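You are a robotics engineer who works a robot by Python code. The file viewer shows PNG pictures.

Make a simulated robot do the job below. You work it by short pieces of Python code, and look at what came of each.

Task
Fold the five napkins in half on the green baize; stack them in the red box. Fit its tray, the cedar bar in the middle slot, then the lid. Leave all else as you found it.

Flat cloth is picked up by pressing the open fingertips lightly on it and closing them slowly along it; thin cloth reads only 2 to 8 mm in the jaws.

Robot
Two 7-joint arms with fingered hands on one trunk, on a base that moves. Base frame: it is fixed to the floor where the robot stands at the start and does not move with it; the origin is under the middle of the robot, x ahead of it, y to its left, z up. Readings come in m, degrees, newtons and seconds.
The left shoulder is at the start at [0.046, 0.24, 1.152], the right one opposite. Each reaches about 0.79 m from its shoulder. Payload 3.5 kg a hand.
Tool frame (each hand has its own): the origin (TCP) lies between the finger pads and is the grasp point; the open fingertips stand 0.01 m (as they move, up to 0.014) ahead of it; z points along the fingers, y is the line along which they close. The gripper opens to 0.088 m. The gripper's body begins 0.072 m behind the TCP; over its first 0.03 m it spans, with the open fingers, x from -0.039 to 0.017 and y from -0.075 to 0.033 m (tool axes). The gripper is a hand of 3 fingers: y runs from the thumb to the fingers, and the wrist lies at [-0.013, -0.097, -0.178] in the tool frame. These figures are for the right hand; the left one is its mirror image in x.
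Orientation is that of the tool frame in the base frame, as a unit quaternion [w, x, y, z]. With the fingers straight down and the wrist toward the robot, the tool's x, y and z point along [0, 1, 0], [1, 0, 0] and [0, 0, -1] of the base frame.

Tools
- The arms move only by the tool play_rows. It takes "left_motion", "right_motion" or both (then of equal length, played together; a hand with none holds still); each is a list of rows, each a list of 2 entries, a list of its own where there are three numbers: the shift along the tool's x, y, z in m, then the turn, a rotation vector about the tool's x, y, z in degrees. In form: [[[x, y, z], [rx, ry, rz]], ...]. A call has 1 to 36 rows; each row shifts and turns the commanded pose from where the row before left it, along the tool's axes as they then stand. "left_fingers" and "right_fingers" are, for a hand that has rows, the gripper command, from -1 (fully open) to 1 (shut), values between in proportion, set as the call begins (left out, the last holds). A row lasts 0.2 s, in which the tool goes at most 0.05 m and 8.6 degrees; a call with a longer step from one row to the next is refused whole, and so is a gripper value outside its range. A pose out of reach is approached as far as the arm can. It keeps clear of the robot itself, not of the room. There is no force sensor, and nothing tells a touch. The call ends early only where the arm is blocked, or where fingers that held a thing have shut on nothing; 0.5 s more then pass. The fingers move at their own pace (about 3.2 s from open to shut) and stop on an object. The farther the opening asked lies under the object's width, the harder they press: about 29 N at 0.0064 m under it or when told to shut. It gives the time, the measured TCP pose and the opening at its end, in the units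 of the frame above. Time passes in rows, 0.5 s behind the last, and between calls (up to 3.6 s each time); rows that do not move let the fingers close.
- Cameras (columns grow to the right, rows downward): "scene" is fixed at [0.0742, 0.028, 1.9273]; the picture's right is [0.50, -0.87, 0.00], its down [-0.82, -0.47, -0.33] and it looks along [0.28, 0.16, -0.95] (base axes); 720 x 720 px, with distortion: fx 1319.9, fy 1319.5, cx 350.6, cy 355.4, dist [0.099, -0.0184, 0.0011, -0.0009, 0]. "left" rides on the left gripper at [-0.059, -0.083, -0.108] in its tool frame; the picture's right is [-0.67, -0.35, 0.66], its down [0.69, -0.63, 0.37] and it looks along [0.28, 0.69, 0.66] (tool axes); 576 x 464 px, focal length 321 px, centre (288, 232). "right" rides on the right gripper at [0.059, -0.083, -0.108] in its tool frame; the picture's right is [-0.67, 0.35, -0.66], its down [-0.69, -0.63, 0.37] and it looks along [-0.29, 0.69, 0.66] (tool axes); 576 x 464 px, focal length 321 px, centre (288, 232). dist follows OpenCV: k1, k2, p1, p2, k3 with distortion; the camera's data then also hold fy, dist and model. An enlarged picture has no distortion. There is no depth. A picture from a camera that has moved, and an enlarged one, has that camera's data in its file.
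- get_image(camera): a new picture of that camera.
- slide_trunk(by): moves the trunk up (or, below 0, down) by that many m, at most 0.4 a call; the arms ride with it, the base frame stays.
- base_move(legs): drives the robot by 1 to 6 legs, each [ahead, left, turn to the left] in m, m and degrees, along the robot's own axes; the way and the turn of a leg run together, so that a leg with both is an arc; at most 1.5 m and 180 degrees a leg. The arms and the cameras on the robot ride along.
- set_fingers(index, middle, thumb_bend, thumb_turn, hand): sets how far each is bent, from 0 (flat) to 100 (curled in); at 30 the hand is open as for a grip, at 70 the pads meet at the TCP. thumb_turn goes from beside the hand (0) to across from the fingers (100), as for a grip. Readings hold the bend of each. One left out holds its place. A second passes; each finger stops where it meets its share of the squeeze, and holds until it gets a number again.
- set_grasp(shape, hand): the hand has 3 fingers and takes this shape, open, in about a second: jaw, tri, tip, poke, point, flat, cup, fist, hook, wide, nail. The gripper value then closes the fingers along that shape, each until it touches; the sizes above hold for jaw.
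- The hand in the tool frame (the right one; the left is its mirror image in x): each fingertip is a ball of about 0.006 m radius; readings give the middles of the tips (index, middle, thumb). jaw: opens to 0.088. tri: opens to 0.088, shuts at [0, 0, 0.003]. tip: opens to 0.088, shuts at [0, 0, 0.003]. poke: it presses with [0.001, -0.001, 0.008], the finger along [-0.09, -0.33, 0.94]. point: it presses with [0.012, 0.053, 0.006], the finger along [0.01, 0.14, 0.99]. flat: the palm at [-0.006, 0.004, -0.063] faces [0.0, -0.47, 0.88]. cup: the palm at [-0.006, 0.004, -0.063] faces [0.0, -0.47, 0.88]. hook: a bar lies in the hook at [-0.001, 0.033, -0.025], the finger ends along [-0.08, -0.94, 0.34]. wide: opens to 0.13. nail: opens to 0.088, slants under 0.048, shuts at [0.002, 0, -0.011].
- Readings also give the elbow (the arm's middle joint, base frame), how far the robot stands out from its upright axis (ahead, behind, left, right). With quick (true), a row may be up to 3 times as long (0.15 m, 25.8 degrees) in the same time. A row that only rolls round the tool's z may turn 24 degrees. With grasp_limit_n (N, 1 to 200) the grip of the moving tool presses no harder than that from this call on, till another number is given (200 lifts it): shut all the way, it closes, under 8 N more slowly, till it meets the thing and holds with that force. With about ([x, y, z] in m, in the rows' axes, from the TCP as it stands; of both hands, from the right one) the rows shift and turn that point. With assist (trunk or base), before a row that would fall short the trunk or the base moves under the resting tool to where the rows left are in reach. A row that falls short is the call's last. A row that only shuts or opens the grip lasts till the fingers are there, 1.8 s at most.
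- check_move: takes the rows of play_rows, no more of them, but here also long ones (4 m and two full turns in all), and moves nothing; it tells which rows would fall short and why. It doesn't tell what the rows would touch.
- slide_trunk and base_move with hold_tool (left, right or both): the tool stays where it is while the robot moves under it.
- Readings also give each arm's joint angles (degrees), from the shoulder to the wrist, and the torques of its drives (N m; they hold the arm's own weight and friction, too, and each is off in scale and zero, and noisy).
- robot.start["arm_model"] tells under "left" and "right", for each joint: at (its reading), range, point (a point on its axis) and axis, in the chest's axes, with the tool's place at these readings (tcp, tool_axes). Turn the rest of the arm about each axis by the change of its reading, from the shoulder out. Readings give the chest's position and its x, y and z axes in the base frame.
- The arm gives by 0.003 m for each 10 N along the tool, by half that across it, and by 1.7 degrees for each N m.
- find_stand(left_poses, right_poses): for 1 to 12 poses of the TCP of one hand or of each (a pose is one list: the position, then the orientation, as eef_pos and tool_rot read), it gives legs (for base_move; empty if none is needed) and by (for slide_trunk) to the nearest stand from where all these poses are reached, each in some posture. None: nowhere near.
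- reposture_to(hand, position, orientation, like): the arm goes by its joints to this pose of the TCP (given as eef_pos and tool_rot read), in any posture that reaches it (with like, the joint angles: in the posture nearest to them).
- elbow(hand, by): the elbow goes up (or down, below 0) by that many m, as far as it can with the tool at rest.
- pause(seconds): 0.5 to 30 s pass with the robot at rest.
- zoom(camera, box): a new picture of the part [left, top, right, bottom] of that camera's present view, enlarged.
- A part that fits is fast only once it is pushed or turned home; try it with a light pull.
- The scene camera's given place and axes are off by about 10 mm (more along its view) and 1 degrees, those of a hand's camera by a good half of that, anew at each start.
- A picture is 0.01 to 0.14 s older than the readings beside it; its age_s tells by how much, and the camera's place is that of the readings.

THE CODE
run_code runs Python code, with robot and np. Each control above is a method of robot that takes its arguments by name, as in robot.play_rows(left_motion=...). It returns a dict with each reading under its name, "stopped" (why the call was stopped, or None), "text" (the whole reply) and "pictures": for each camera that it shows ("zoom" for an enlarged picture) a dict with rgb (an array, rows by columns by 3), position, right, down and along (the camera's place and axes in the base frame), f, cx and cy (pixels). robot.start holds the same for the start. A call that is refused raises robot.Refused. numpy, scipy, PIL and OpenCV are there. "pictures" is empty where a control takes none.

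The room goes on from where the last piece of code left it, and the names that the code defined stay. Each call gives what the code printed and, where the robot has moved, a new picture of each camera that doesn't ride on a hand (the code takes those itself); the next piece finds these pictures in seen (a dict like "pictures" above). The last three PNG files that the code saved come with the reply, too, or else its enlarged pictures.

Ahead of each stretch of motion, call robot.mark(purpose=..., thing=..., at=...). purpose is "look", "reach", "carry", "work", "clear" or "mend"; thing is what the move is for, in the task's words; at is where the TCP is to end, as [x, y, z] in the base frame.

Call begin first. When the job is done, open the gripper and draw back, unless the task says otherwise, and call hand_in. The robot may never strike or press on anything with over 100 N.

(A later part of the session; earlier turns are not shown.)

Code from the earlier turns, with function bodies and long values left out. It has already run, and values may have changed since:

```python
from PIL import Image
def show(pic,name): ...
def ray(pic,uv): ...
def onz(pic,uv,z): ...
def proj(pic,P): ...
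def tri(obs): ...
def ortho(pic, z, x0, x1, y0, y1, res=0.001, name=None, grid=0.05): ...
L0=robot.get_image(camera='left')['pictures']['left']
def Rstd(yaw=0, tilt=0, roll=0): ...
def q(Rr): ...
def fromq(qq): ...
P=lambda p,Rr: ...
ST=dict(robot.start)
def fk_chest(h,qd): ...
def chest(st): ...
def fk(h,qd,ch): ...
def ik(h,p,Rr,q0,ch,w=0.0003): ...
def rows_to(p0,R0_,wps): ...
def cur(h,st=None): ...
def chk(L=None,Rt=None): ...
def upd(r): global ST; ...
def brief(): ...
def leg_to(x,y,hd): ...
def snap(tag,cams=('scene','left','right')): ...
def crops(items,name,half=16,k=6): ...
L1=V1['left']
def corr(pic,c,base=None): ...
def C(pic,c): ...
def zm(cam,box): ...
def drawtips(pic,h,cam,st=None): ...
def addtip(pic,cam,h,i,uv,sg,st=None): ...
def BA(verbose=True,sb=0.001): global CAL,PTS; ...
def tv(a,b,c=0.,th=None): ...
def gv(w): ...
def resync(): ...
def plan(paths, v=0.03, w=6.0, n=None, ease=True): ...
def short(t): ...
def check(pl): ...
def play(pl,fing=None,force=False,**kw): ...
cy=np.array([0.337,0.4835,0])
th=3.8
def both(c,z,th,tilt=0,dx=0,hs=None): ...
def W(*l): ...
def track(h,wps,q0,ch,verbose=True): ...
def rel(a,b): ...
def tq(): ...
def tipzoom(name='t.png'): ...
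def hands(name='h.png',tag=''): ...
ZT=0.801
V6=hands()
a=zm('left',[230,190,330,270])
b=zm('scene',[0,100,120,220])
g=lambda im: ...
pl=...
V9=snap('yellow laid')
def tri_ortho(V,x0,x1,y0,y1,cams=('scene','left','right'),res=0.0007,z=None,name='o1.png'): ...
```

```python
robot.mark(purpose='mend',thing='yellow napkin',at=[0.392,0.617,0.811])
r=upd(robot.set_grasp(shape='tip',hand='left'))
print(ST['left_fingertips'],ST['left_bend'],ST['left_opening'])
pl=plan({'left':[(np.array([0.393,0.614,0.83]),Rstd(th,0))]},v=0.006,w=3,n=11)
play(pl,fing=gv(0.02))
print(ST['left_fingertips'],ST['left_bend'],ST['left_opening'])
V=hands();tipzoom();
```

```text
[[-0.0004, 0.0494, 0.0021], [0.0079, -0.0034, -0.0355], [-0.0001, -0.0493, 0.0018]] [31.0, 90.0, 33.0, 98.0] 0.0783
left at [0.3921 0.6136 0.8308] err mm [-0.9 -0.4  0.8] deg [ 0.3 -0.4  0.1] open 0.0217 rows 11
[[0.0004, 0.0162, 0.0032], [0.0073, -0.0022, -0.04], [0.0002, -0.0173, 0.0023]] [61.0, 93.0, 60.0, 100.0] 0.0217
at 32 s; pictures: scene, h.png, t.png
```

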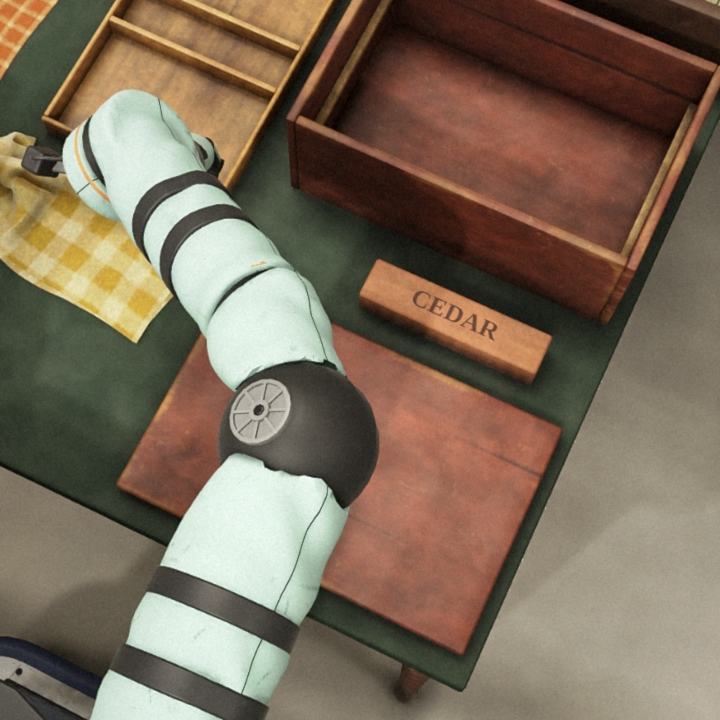

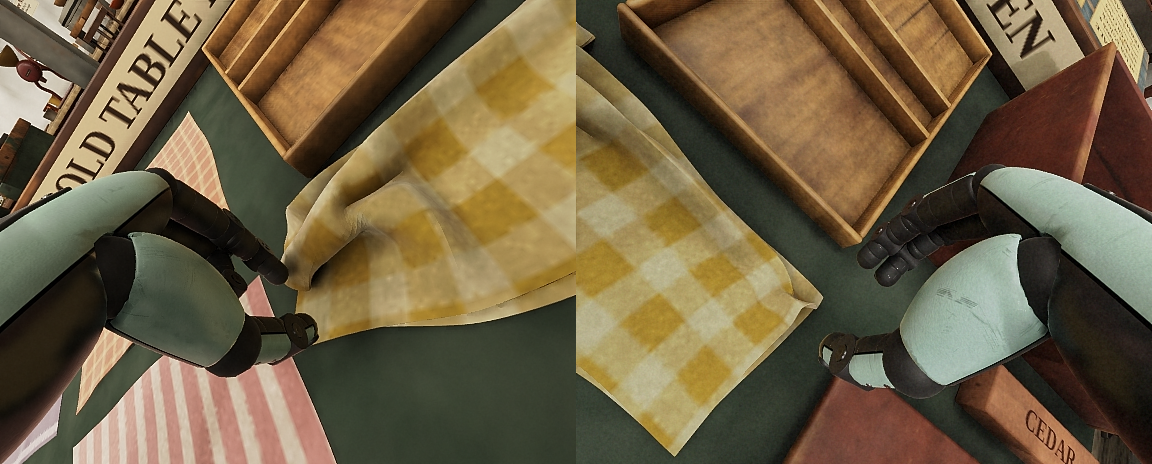

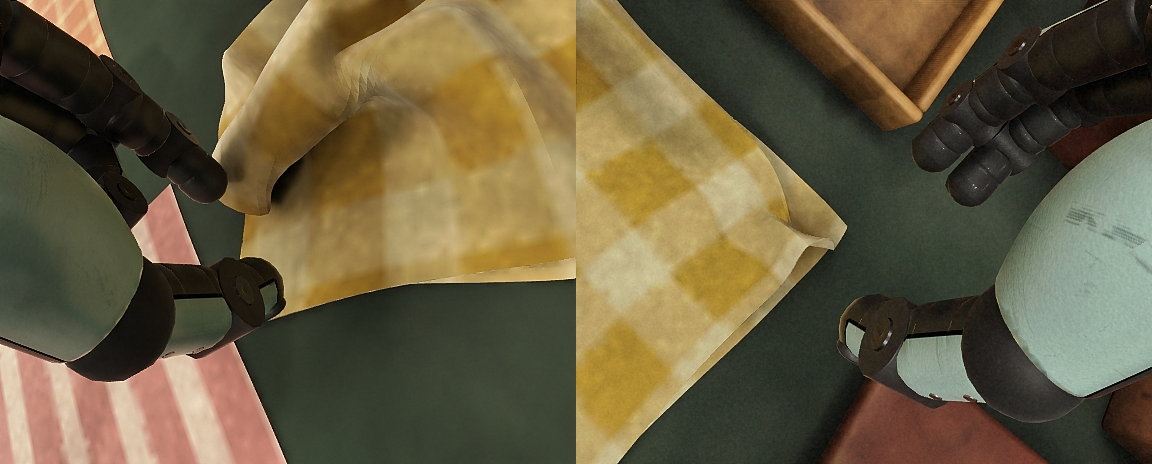

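```python
g=np.array([0.380,0.602,0.8075])
pl=plan({'left':[(g+[0,0,0.012],Rstd(th,0)),(g,Rstd(th,0))]},v=0.008)
play(pl);tq()
tipzoom('t0.png')
pl={'left':[(g+[0,0,0.0005*min(i,4)],Rstd(th,0)) for i in range(6)]}
play(pl,fing=1.0);tq()
print(ST['left_fingertips'],ST['left_bend'],ST['left_opening'])
V=hands();tipzoom();
```

```text
left at [0.3792 0.6011 0.811 ] err mm [-0.8 -0.9  3.5] deg [-0.1 -0.4  0. ] open 0.0224 rows 5
tq L [8.8, 3.84, 2.96, 1.61, 0.52, 0.23, 0.02] R [15.34, 4.23, 5.63, -2.29, -0.13, -0.09, 0.09]
left at [0.3787 0.6015 0.8103] err mm [-1.3 -0.5  0.8] deg [-0.2 -0.   0. ] open 0.0 rows 6
tq L [12.09, 4.54, 5.69, 2.75, -0.19, 0.1, 0.08] R [15.47, 4.5, 5.35, -1.93, -0.27, -0.12, 0.16]
[[-0.0037, -0.0073, -0.0047], [0.0076, 0.0033, -0.0436], [0.0043, 0.0112, -0.0014]] [76.0, 96.0, 70.0, 100.0] 0.0
at 36 s; pictures: scene, t0.png, h.png, t.png
```

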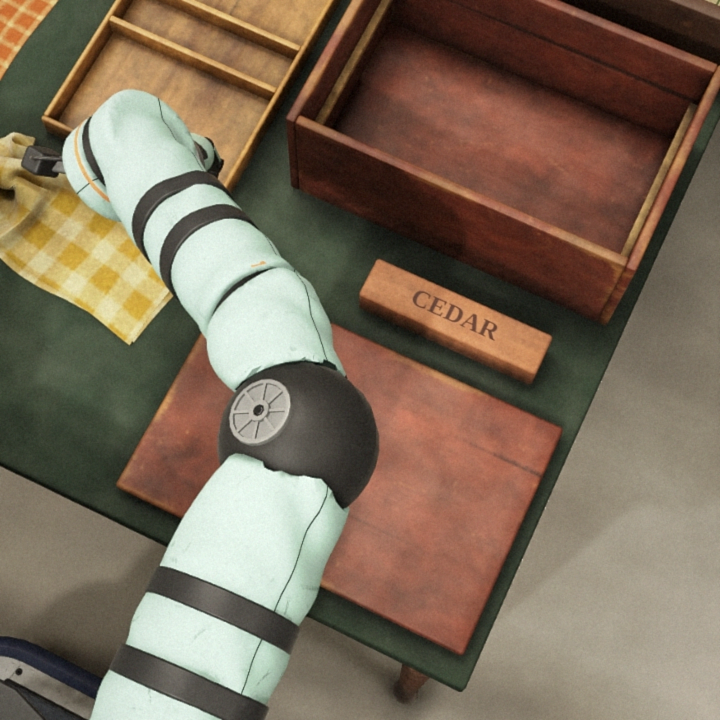

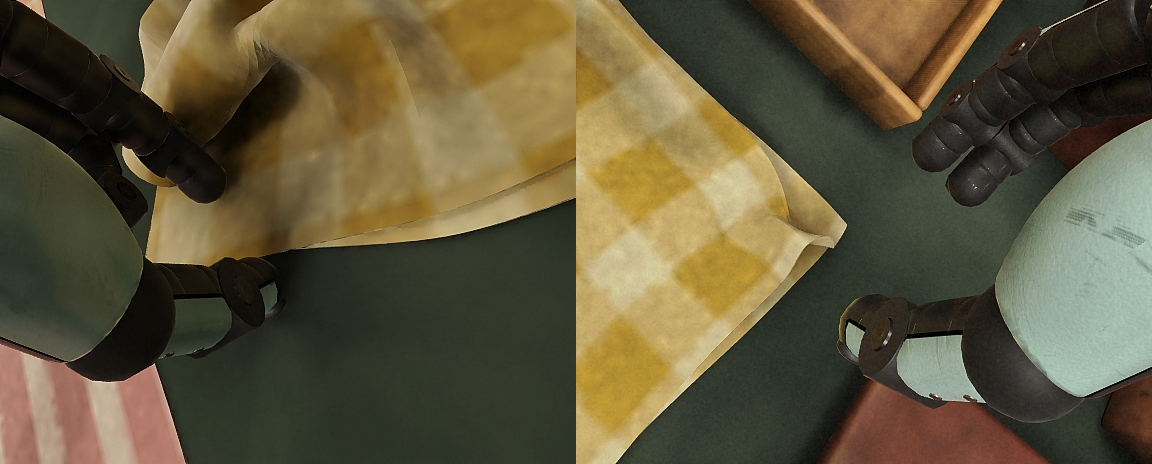

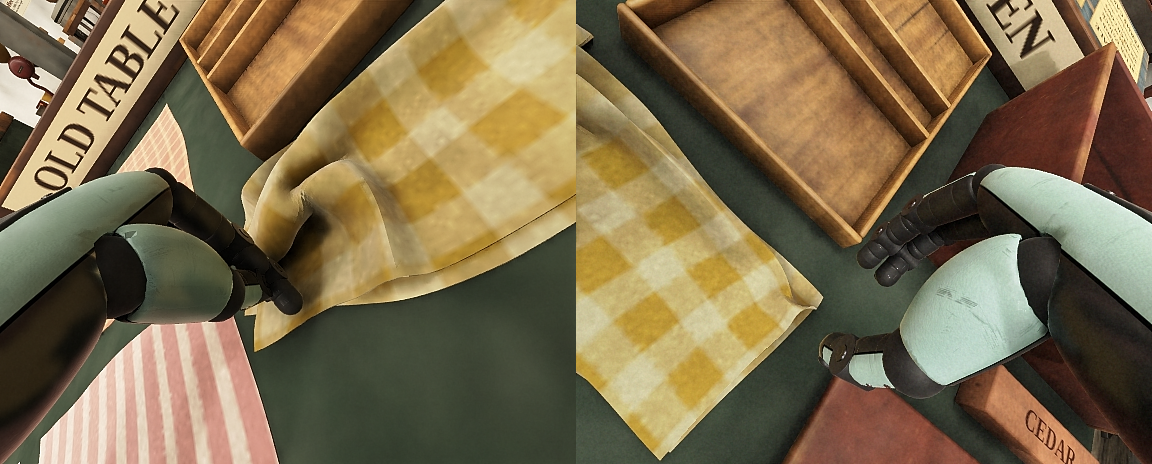

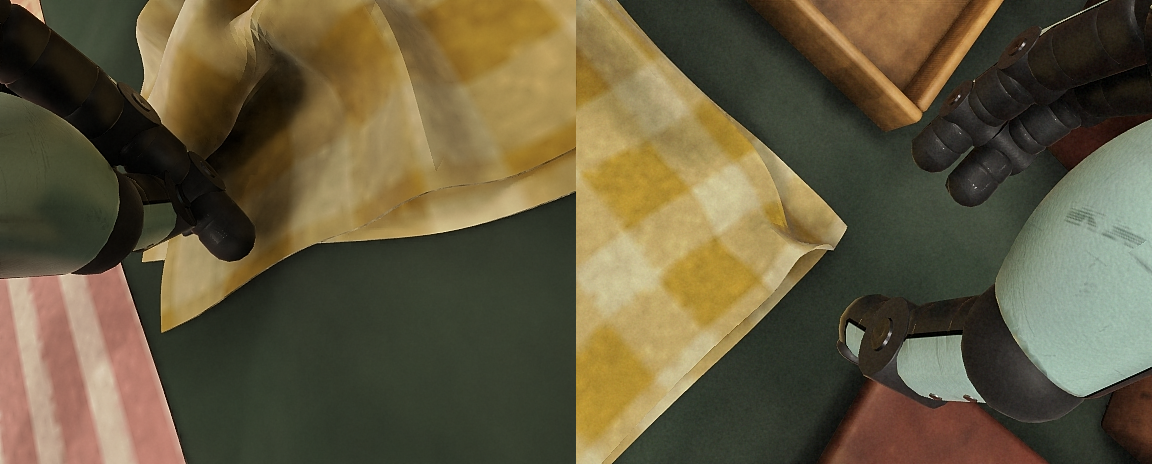

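```python
pl=plan({'left':[(g+[0,0,0.025],Rstd(th,0))]},v=0.012,ease=False)
play(pl)
pl={'left':[(g+[-0.001*i,0,0.025],Rstd(th,0)) for i in range(1,6)]}
play(pl,fing=gv(0.022))
print(ST['left_fingertips'],ST['left_bend'],ST['left_opening'])
V=snap('');tipzoom();tri_ortho(V,0.30,0.48,0.48,0.67,cams=('scene','left'),res=0.0004)
```

```text
left at [0.3792 0.6011 0.8335] err mm [-0.8 -0.9  1. ] deg [-0.2 -0.   0.1] open 0.0 rows 2
left at [0.3739 0.6019 0.8332] err mm [-1.1 -0.1  0.7] deg [-0.2 -0.   0. ] open 0.0236 rows 5
[[-0.001, 0.0167, 0.0031], [0.0067, -0.0034, -0.0397], [0.0007, -0.018, 0.0028]] [60.0, 93.0, 61.0, 100.0] 0.0236
at 39 s; pictures: scene, t.png, o1.png
```

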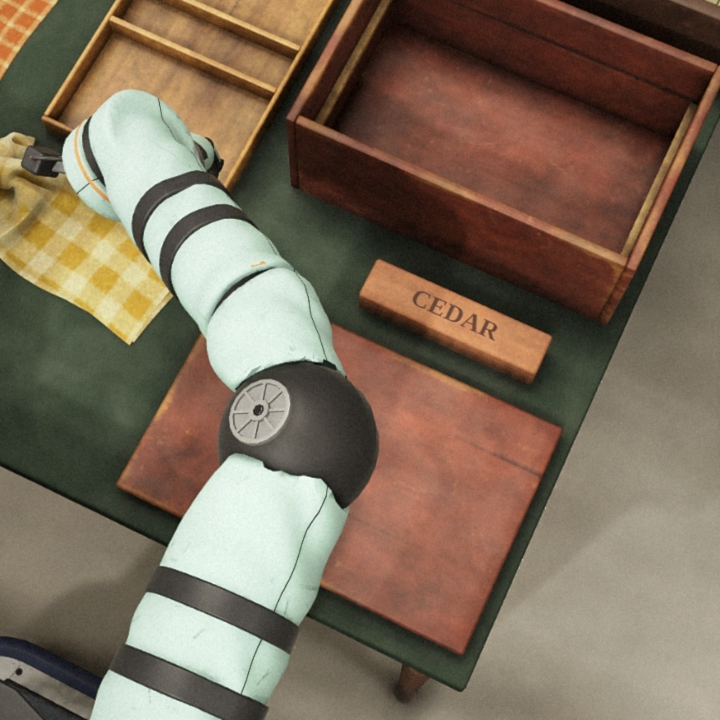

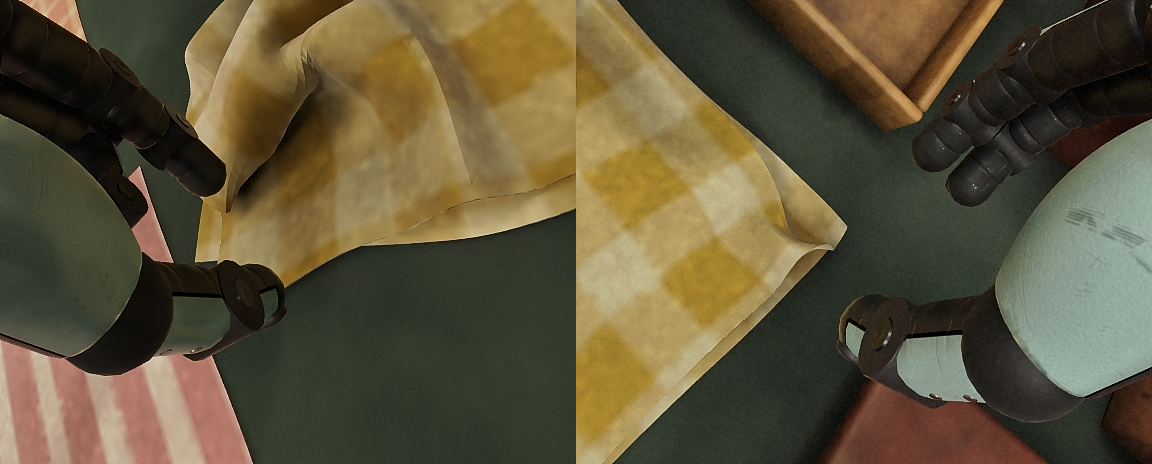

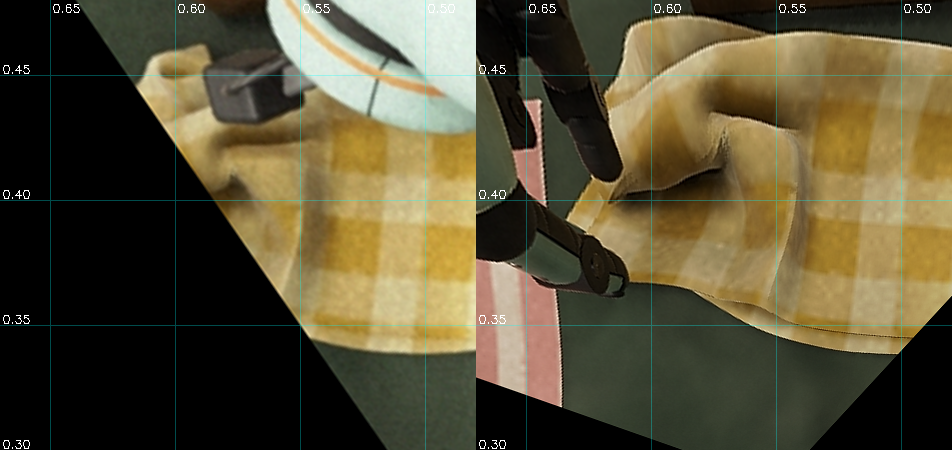

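```python
g=np.array([0.384,0.598,0.8075])
pl=plan({'left':[(g+[-0.004,0,0.010],Rstd(th,0)),(g,Rstd(th,0))]},v=0.008)
play(pl);tq()
tipzoom('t0.png')
pl={'left':[(g+[0,0,0.0003*min(i,4)],Rstd(th,0)) for i in range(6)]}
play(pl,fing=gv(0.001));tq()
print(ST['left_fingertips'],ST['left_bend'],ST['left_opening'])
V=hands();tipzoom();
```

```text
left at [0.3833 0.5975 0.8113] err mm [-0.7 -0.5  3.8] deg [-0.1 -0.2  0.1] open 0.0201 rows 4
tq L [9.55, 4.05, 3.67, 0.96, 0.19, -0.18, 0.04] R [14.65, 4.28, 5.57, -1.98, -0.14, -0.09, 0.09]
left at [0.3836 0.5972 0.8099] err mm [-0.4 -0.8  1.2] deg [-0.2 -0.   0.1] open 0.0011 rows 6
tq L [12.3, 4.18, 5.91, 3.03, -0.17, 0.09, 0.08] R [15.45, 4.32, 5.67, -1.41, -0.17, -0.04, 0.13]
[[-0.0039, -0.0112, -0.0064], [0.0077, 0.0028, -0.044], [0.0034, 0.0133, -0.0056]] [78.0, 96.0, 86.0, 100.0] 0.0011
at 43 s; pictures: scene, t0.png, h.png, t.png
```

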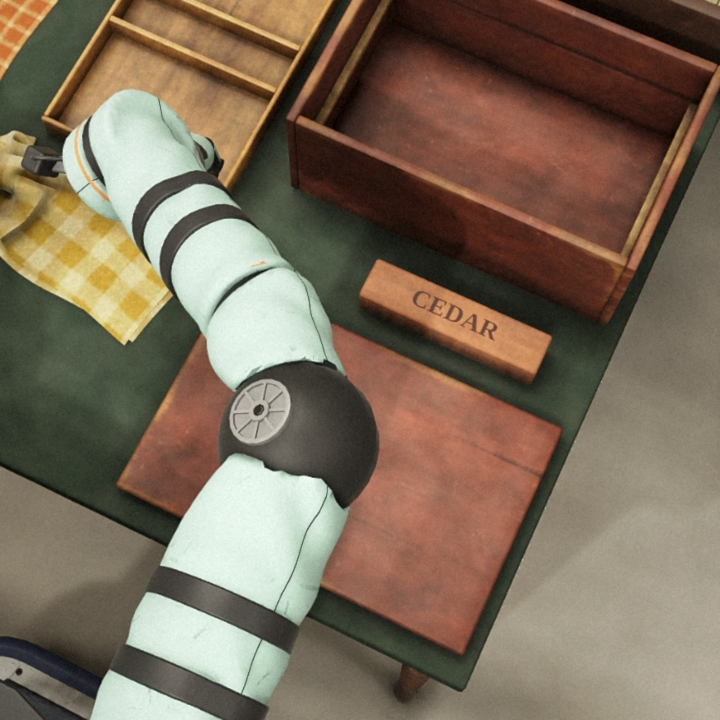

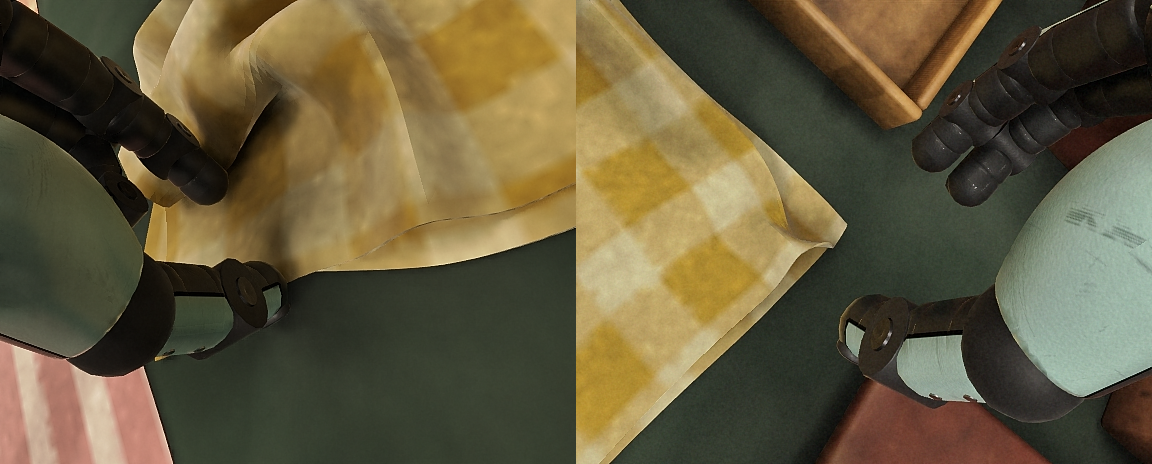

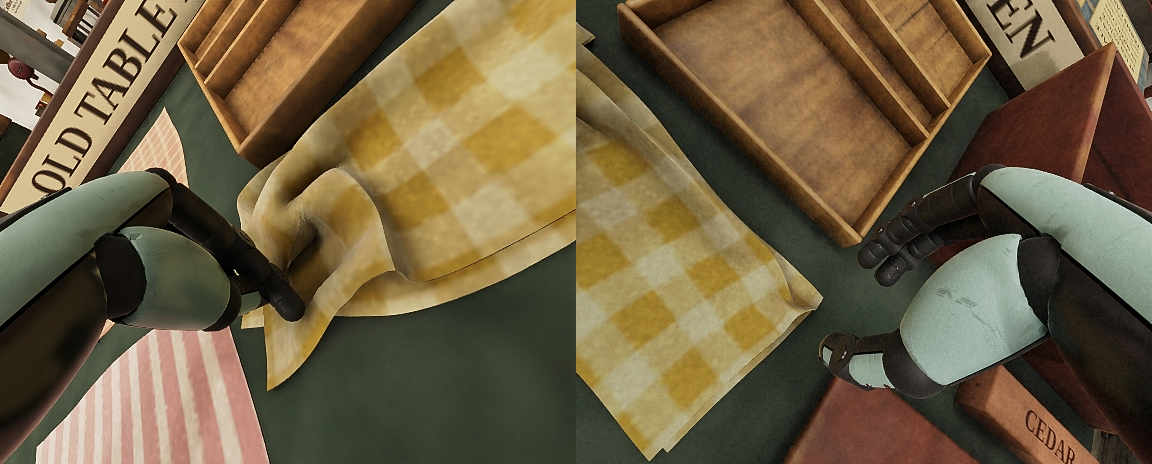

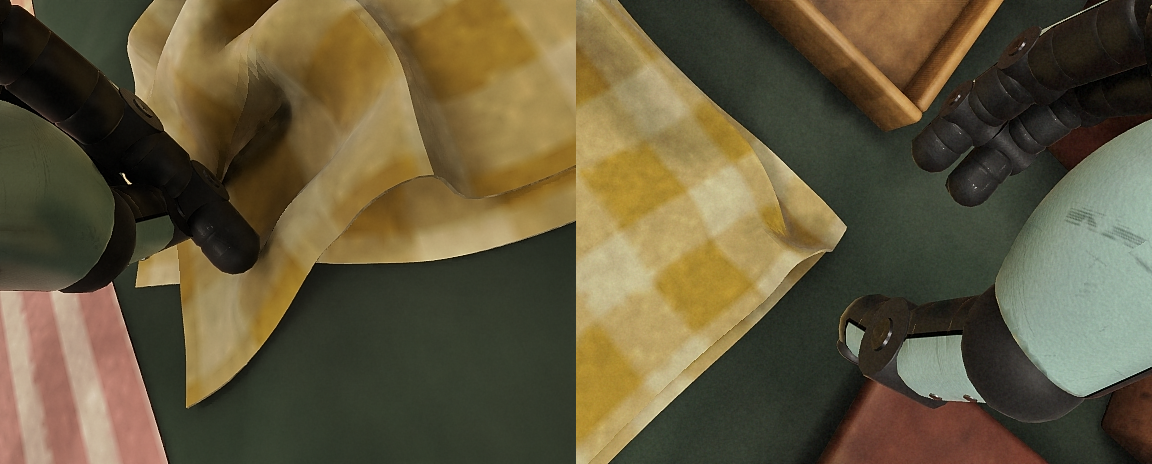

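```python
robot.mark(purpose='mend',thing='yellow napkin',at=[0.43,0.59,0.86])
pl=plan({'left':[(g+[0,0,0.035],Rstd(th,0)),(np.array([0.40,0.595,0.87]),Rstd(th,0))]},v=0.02)
play(pl)
r=upd(robot.set_grasp(shape='jaw',hand='left'))
print(ST['left_fingertips'],ST['left_bend'],ST['left_opening'])
V10=snap('');hands();tri_ortho(V10,0.30,0.52,0.36,0.67,res=0.0006)
```

```text
left at [0.3987 0.594  0.8716] err mm [-1.3 -1.   1.6] deg [-0.2 -0.   0. ] open 0.003 rows 4
[[-0.0056, 0.05, 0.0016], [0.0089, 0.0459, 0.0045], [0.0019, -0.0479, 0.0023]] [30.0, 34.0, 34.0, 99.0] 0.0817
at 45 s; pictures: scene, h.png, o1.png
```

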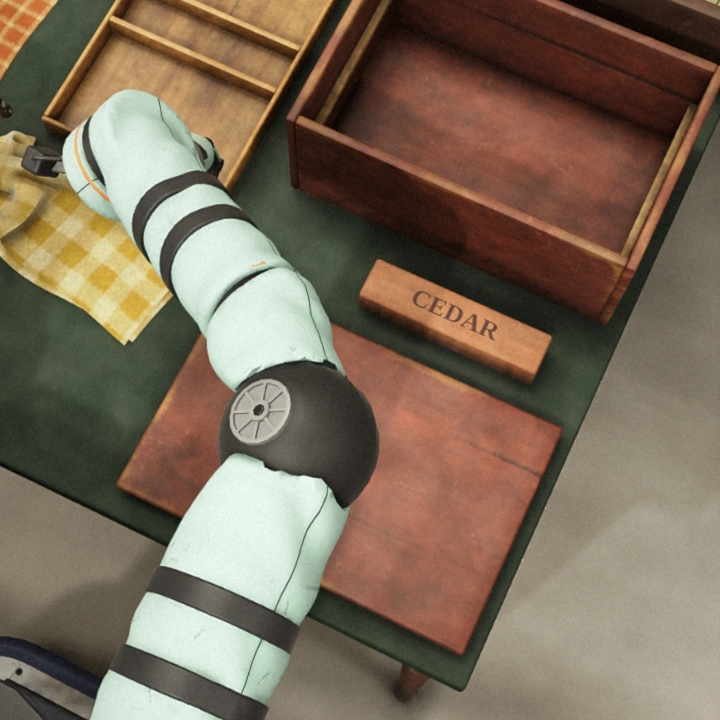

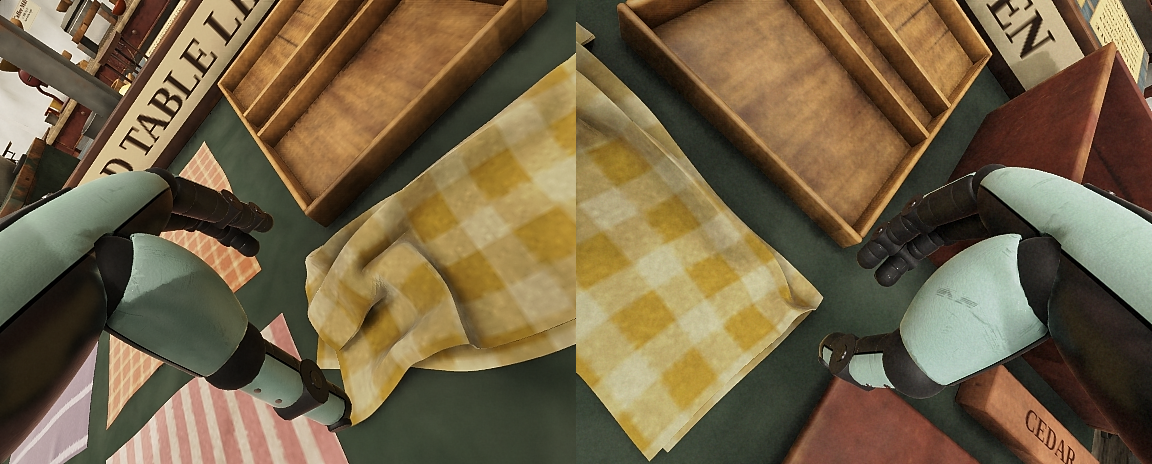

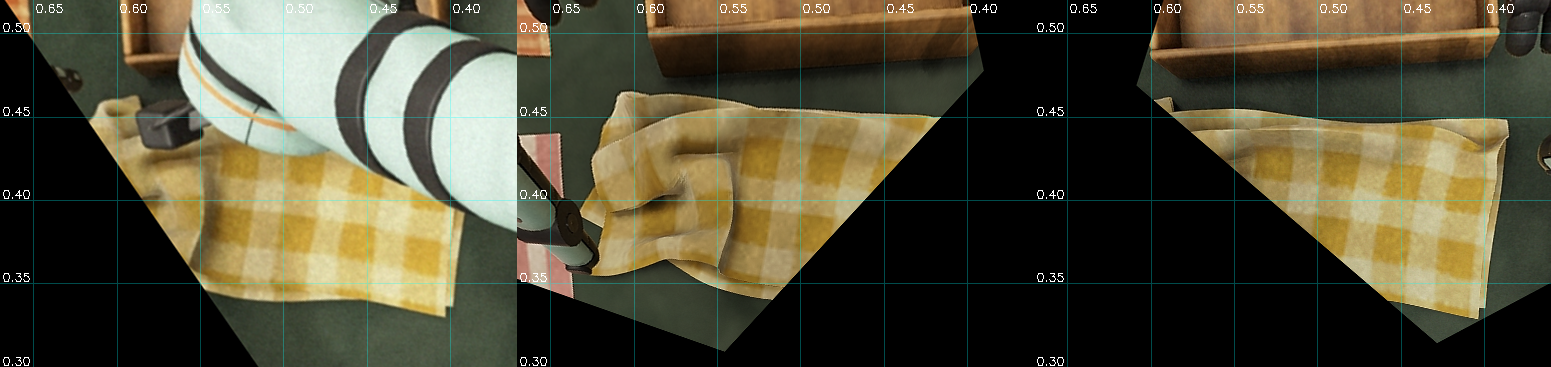

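```python
gl=np.array([0.439,0.597,0.8085]);gr=np.array([0.436,0.413,0.8085]);Ry=Rstd(0,0)
pl=plan({'left':[(gl+[-0.006,0,0.04],Ry)],'right':[(gr+[-0.002,0,0.04],Ry)]},n=11)
play(pl,fing={'left':gv(0.02),'right':gv(0.028)})
print(ST['left_fingertips'],ST['right_fingertips'])
pl=plan({'left':[(gl+[0,0,0.012],Ry),(gl,Ry)],'right':[(gr+[0,0,0.012],Ry),(gr,Ry)]},v=0.01)
play(pl);tq()
print(ST['left_fingertips'],ST['right_fingertips'])
V=hands();tipzoom();
```

```text
left at [0.4317 0.5962 0.8499] err mm [-1.3 -0.8  1.4] deg [0.  0.  0.3] open 0.022 rows 11
right at [0.4333 0.4127 0.8499] err mm [-0.7 -0.3  1.4] deg [ 0.2 -0.  -0.2] open 0.0266 rows 11
[[-0.0046, 0.0159, 0.0035], [0.0092, 0.0158, 0.0031], [-0.0002, -0.016, 0.0022]] [[0.0049, 0.02, 0.0037], [-0.0088, 0.0205, 0.0044], [-0.0005, -0.0212, 0.0028]]
left at [0.4385 0.5964 0.8115] err mm [-0.5 -0.6  3. ] deg [ 0.  -0.2  0.3] open 0.022 rows 5
right at [0.4345 0.4128 0.8113] err mm [-1.5 -0.2  2.8] deg [ 0.2  0.  -0.2] open 0.0266 rows 5
tq L [11.65, 3.68, 3.91, 1.42, 0.11, -0.12, 0.06] R [12.69, 3.83, 4.27, -1.15, -0.02, 0.02, 0.05]
[[-0.0046, 0.0159, 0.0035], [0.0092, 0.0158, 0.0031], [-0.0002, -0.016, 0.0022]] [[0.0049, 0.02, 0.0037], [-0.0088, 0.0205, 0.0044], [-0.0006, -0.0204, 0.0017]]
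at 49 s; pictures: scene, h.png, t.png
```

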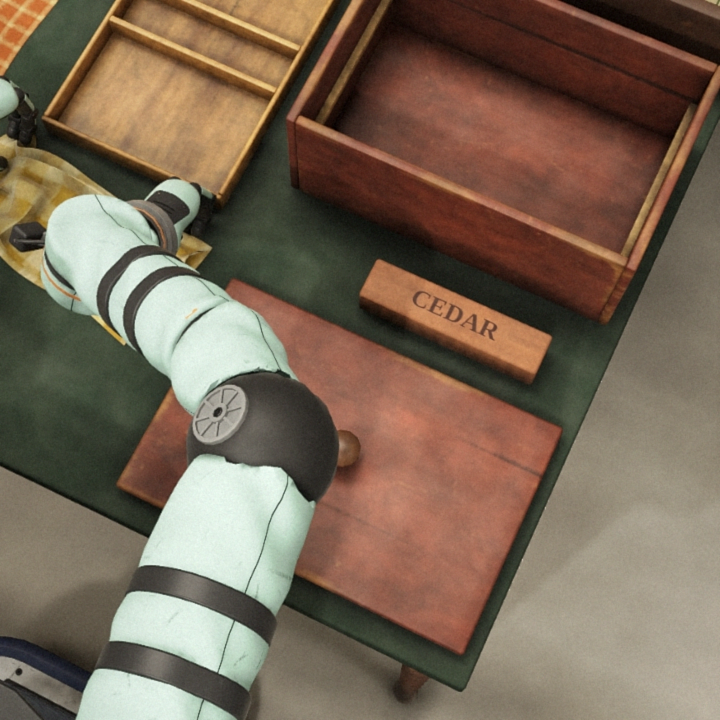

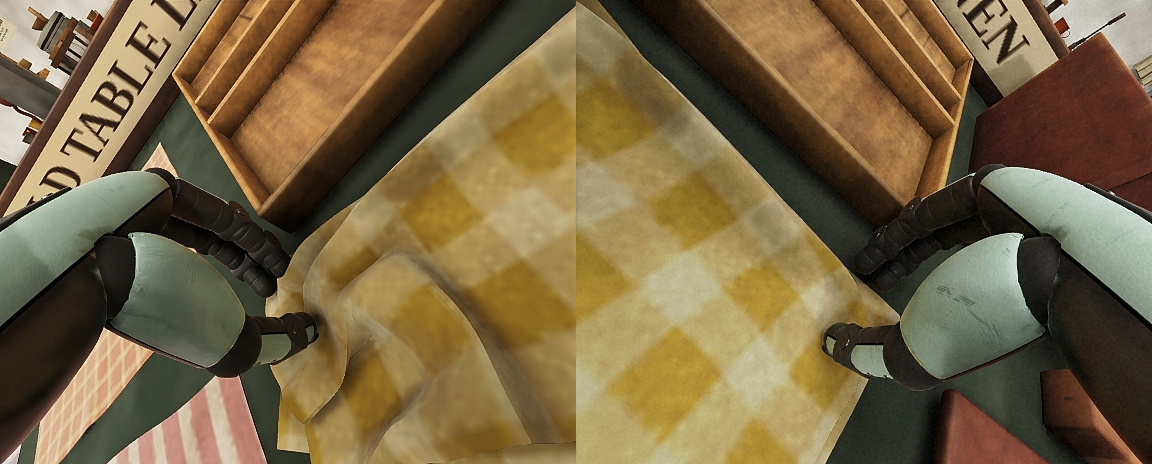

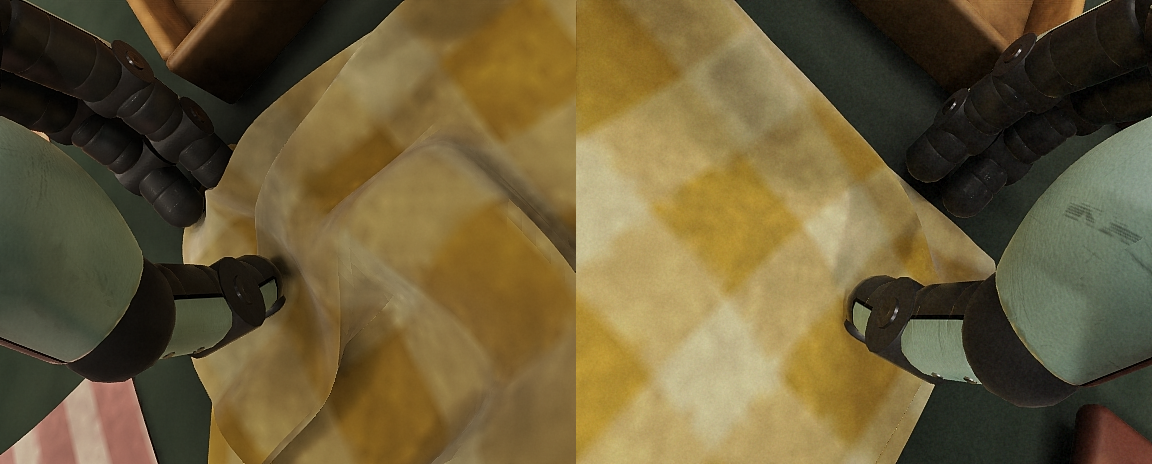

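```python
pl={'left':[(gl+[0,0,0.0002*min(i,4)],Ry) for i in range(6)],'right':[(gr+[0,0,0.0002*min(i,4)],Ry) for i in range(6)]}
play(pl,fing=gv(0.004));tq()
def tips(): print('L',ST['left_fingertips'],ST['left_bend'],'\nR',ST['right_fingertips'],ST['right_bend'])
tips()
V=hands();tipzoom();
```

```text
left at [0.4384 0.5965 0.8118] err mm [-0.6 -0.5  2.5] deg [ 0.  -0.2  0.3] open 0.0027 rows 6
right at [0.4353 0.4126 0.8114] err mm [-0.7 -0.4  2.1] deg [ 0.2  0.  -0.2] open 0.0004 rows 6
tq L [11.8, 4.11, 3.96, 2.07, 0.12, -0.16, 0.06] R [12.9, 3.68, 4.3, -1.41, -0.13, 0.15, 0.09]
L [[-0.0054, 0.0066, 0.0034], [0.0087, 0.0055, 0.0023], [-0.0014, -0.0068, 0.0026]] [70.0, 70.0, 68.0, 100.0] 
R [[0.0053, 0.0036, 0.0042], [-0.0089, 0.0044, 0.0028], [-0.0003, -0.0086, 0.0019]] [70.0, 71.0, 68.0, 100.0]
at 52 s; pictures: scene, h.png, t.png
```

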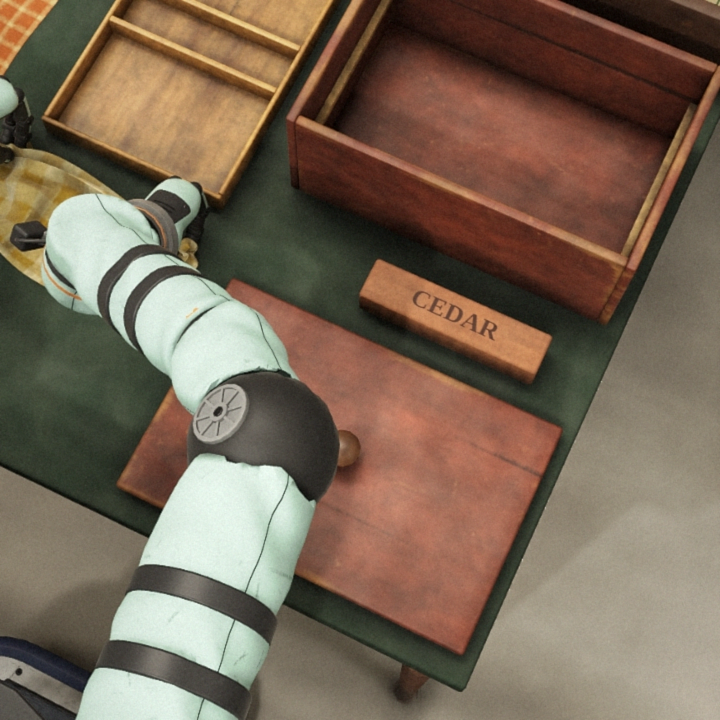

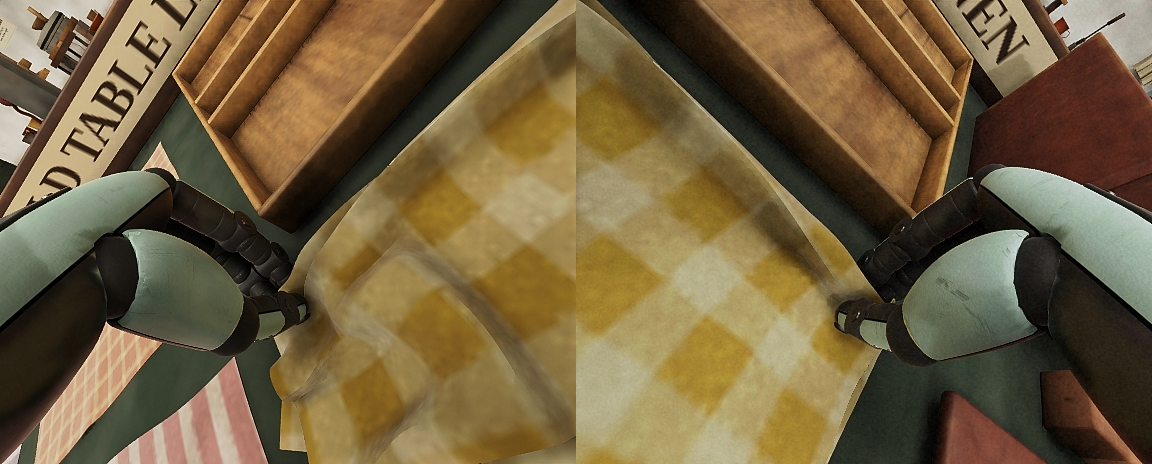

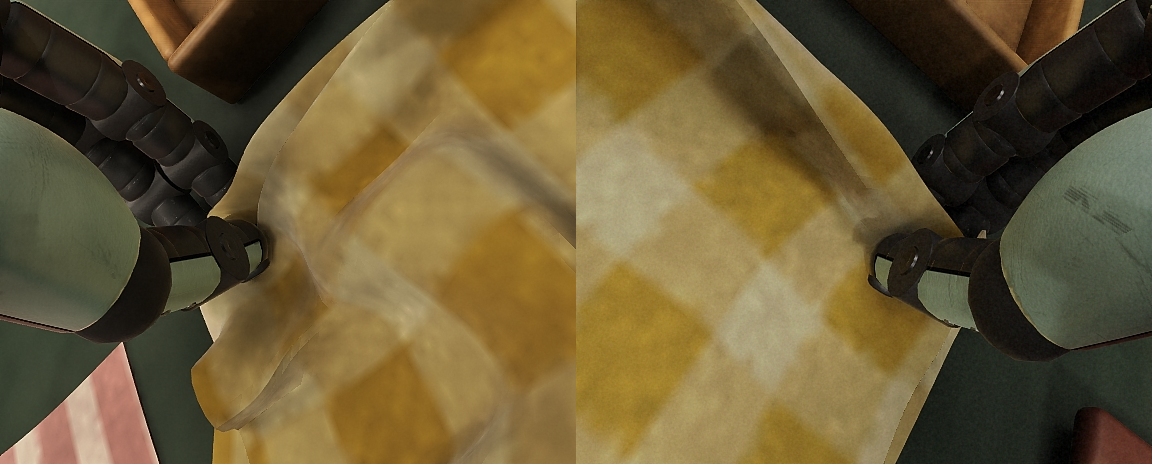

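```python
c2=np.array([0.4375,0.505,0]);h2=0.092
pl=plan(W(both(c2,0.85,1,0,-0.008,h2),both(c2,0.905,2,0,-0.05,h2+0.003),both(c2,0.94,3,0,-0.12,h2+0.005)),v=0.02)
play(pl);tips()
V=hands();
```

```text
left at [0.3116 0.5946 0.9407] err mm [-1.  -1.   0.7] deg [ 0.2 -0.3 -0.2] open 0.0038 rows 12
right at [0.3221 0.4016 0.9414] err mm [-0.6 -0.3  1.4] deg [-0.2 -0.  -0.1] open 0.0 rows 12
L [[-0.0039, 0.0075, 0.0033], [0.0087, 0.0055, 0.0023], [0.0001, -0.0075, 0.0016]] [70.0, 70.0, 68.0, 100.0] 
R [[0.0053, 0.0036, 0.0042], [-0.009, 0.003, 0.0033], [0.0002, -0.0096, 0.0037]] [70.0, 71.0, 68.0, 100.0]
at 55 s; pictures: scene, h.png
```

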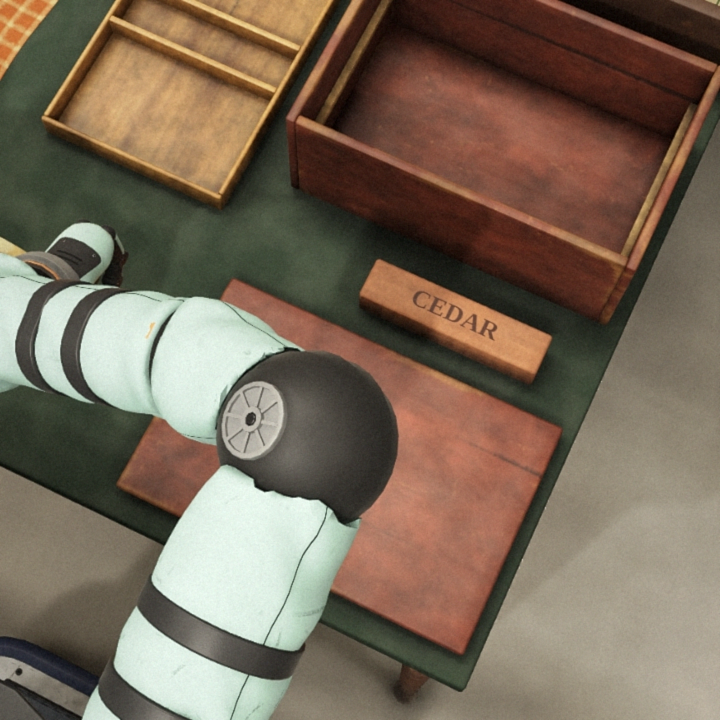

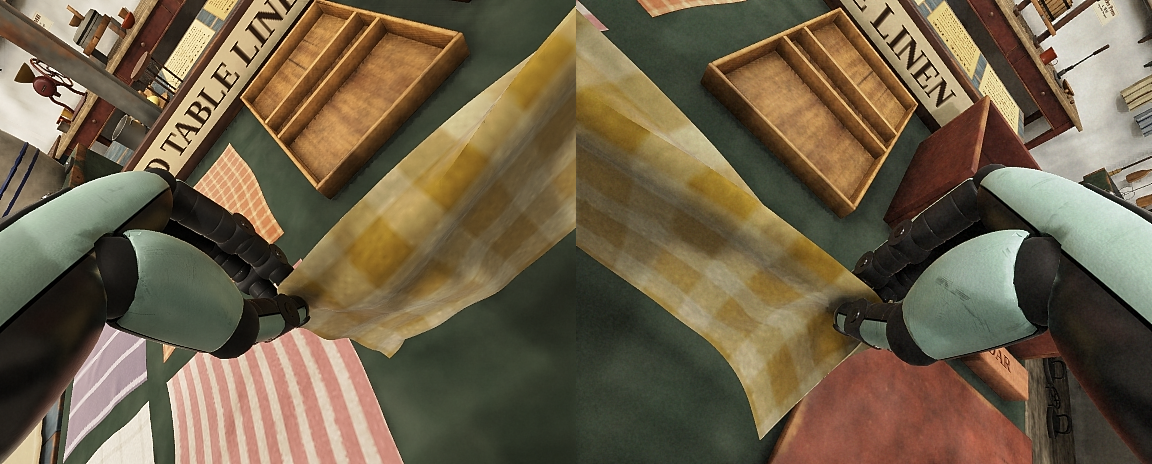

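```python
c3=np.array([0.31,0.492,0]);h3=0.097
pl=plan(W(both(c3,0.915,3.5,0,-0.008,h3),both(c3,0.88,3.8,6,0.02,h3),both(c3,0.845,3.8,14,0.062,h3),both(c3,0.821,3.8,20,0.10,h3)),v=0.018,w=4)
play(pl)
V=hands('h0.png')
robot.mark(purpose='clear',thing='yellow napkin',at=[0.41,0.595,0.89])
a=both(c3,0.821,3.8,20,0.10,h3)
pl=plan(W(both(c3,0.826,3.8,14,0.106,h3),both(c3,0.845,3.8,5,0.11,h3),both(c3,0.89,3.8,0,0.09,h3)),v=0.015,w=4)
pl={h:[a[h]]*3+pl[h] for h in pl}
play(pl,fing=gv(0.03))
V11=snap('');hands();tri_ortho(V11,0.26,0.50,0.35,0.66,res=0.0006)
```

```text
left at [0.4023 0.5951 0.8219] err mm [-1.1 -0.3  0.9] deg [ 0.1 -0.1 -0.2] open 0.0038 rows 12
right at [0.415  0.4014 0.8221] err mm [-1.2 -0.4  1.1] deg [-0.3  0.   0.2] open 0.0 rows 12
left at [0.3925 0.594  0.8904] err mm [-0.9 -0.8  0.4] deg [ 0.2 -0.2 -0.1] open 0.0293 rows 12
right at [0.4053 0.4008 0.8908] err mm [-0.9 -0.4  0.8] deg [ 0.  -0.2  0.1] open 0.0274 rows 12
at 62 s; pictures: scene, h0.png, h.png, o1.png
```

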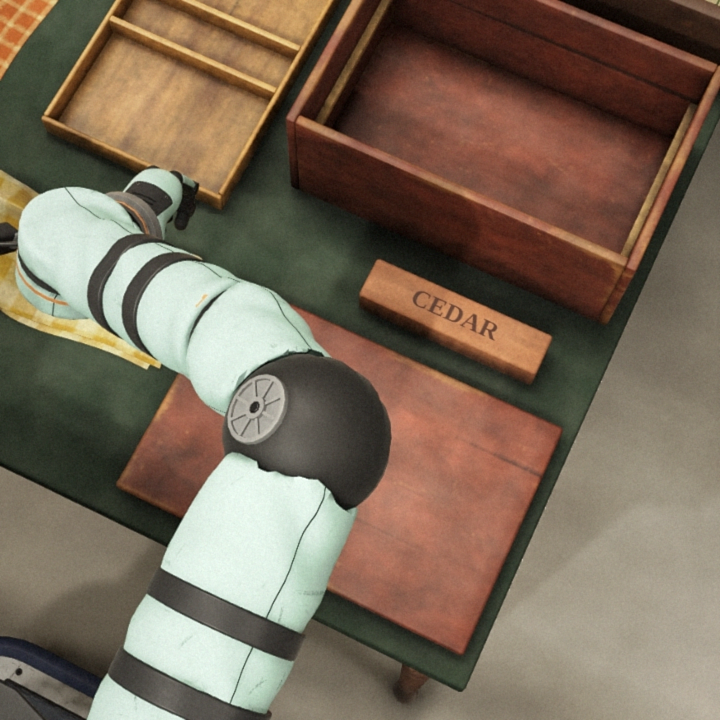

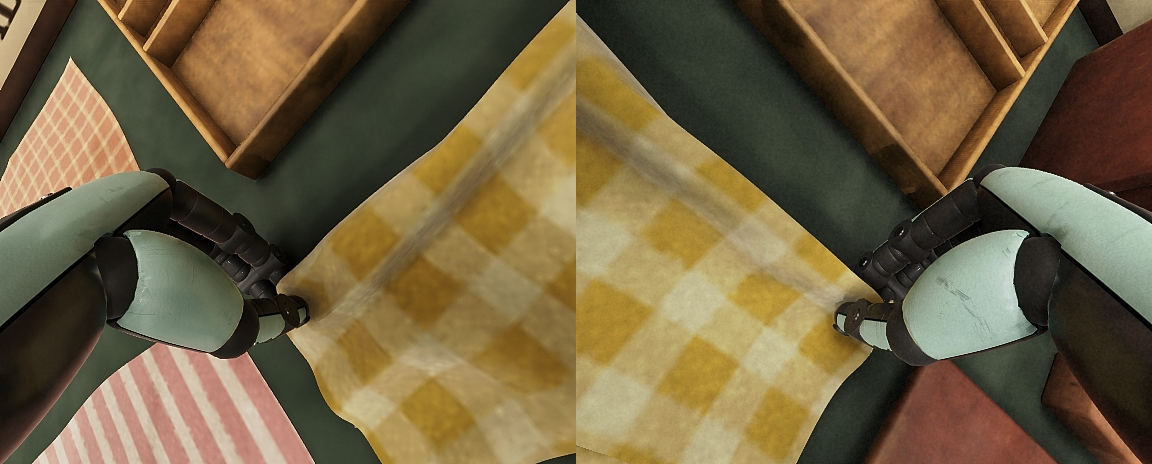

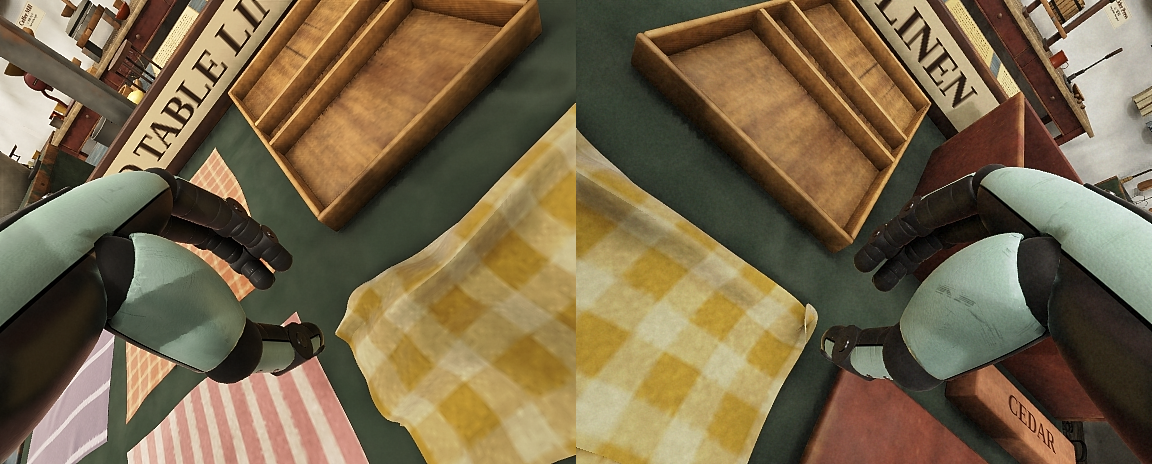

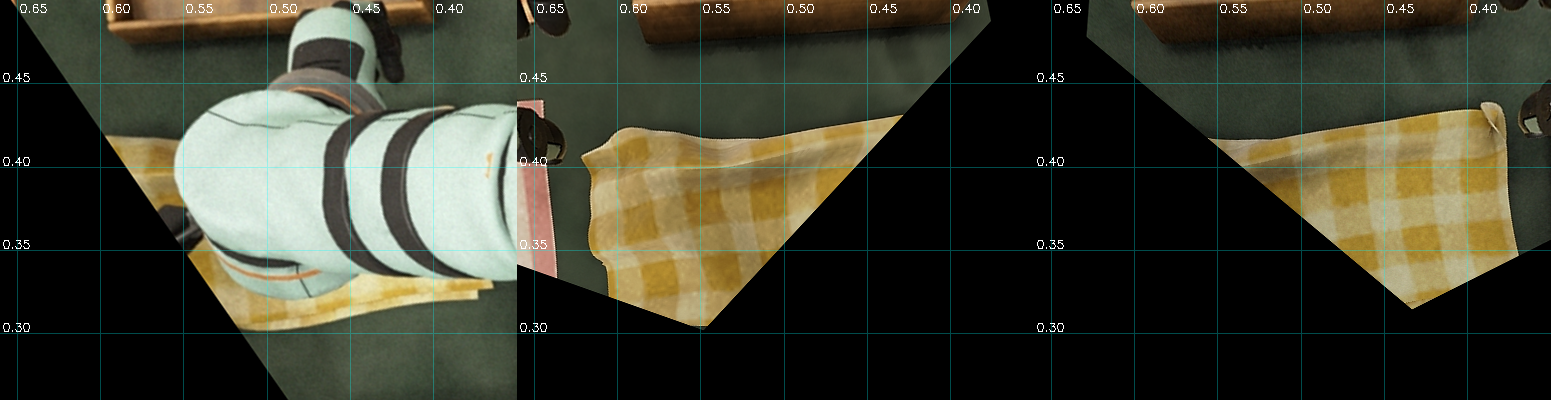

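```python
ZT=0.801
ortho(C(L1,'L'),0.802,0.12,0.80,0.58,1.28,res=0.0007,name='o1.png')
ortho(C(V6['left'],'L'),0.802,0.12,0.80,0.58,1.28,res=0.0007,name='o2.png')
ortho(C(L0,'L'),0.802,0.12,0.80,0.58,1.28,res=0.0007,name='o3.png');
```

```text
at 62 s; pictures: o1.png, o2.png, o3.png
```

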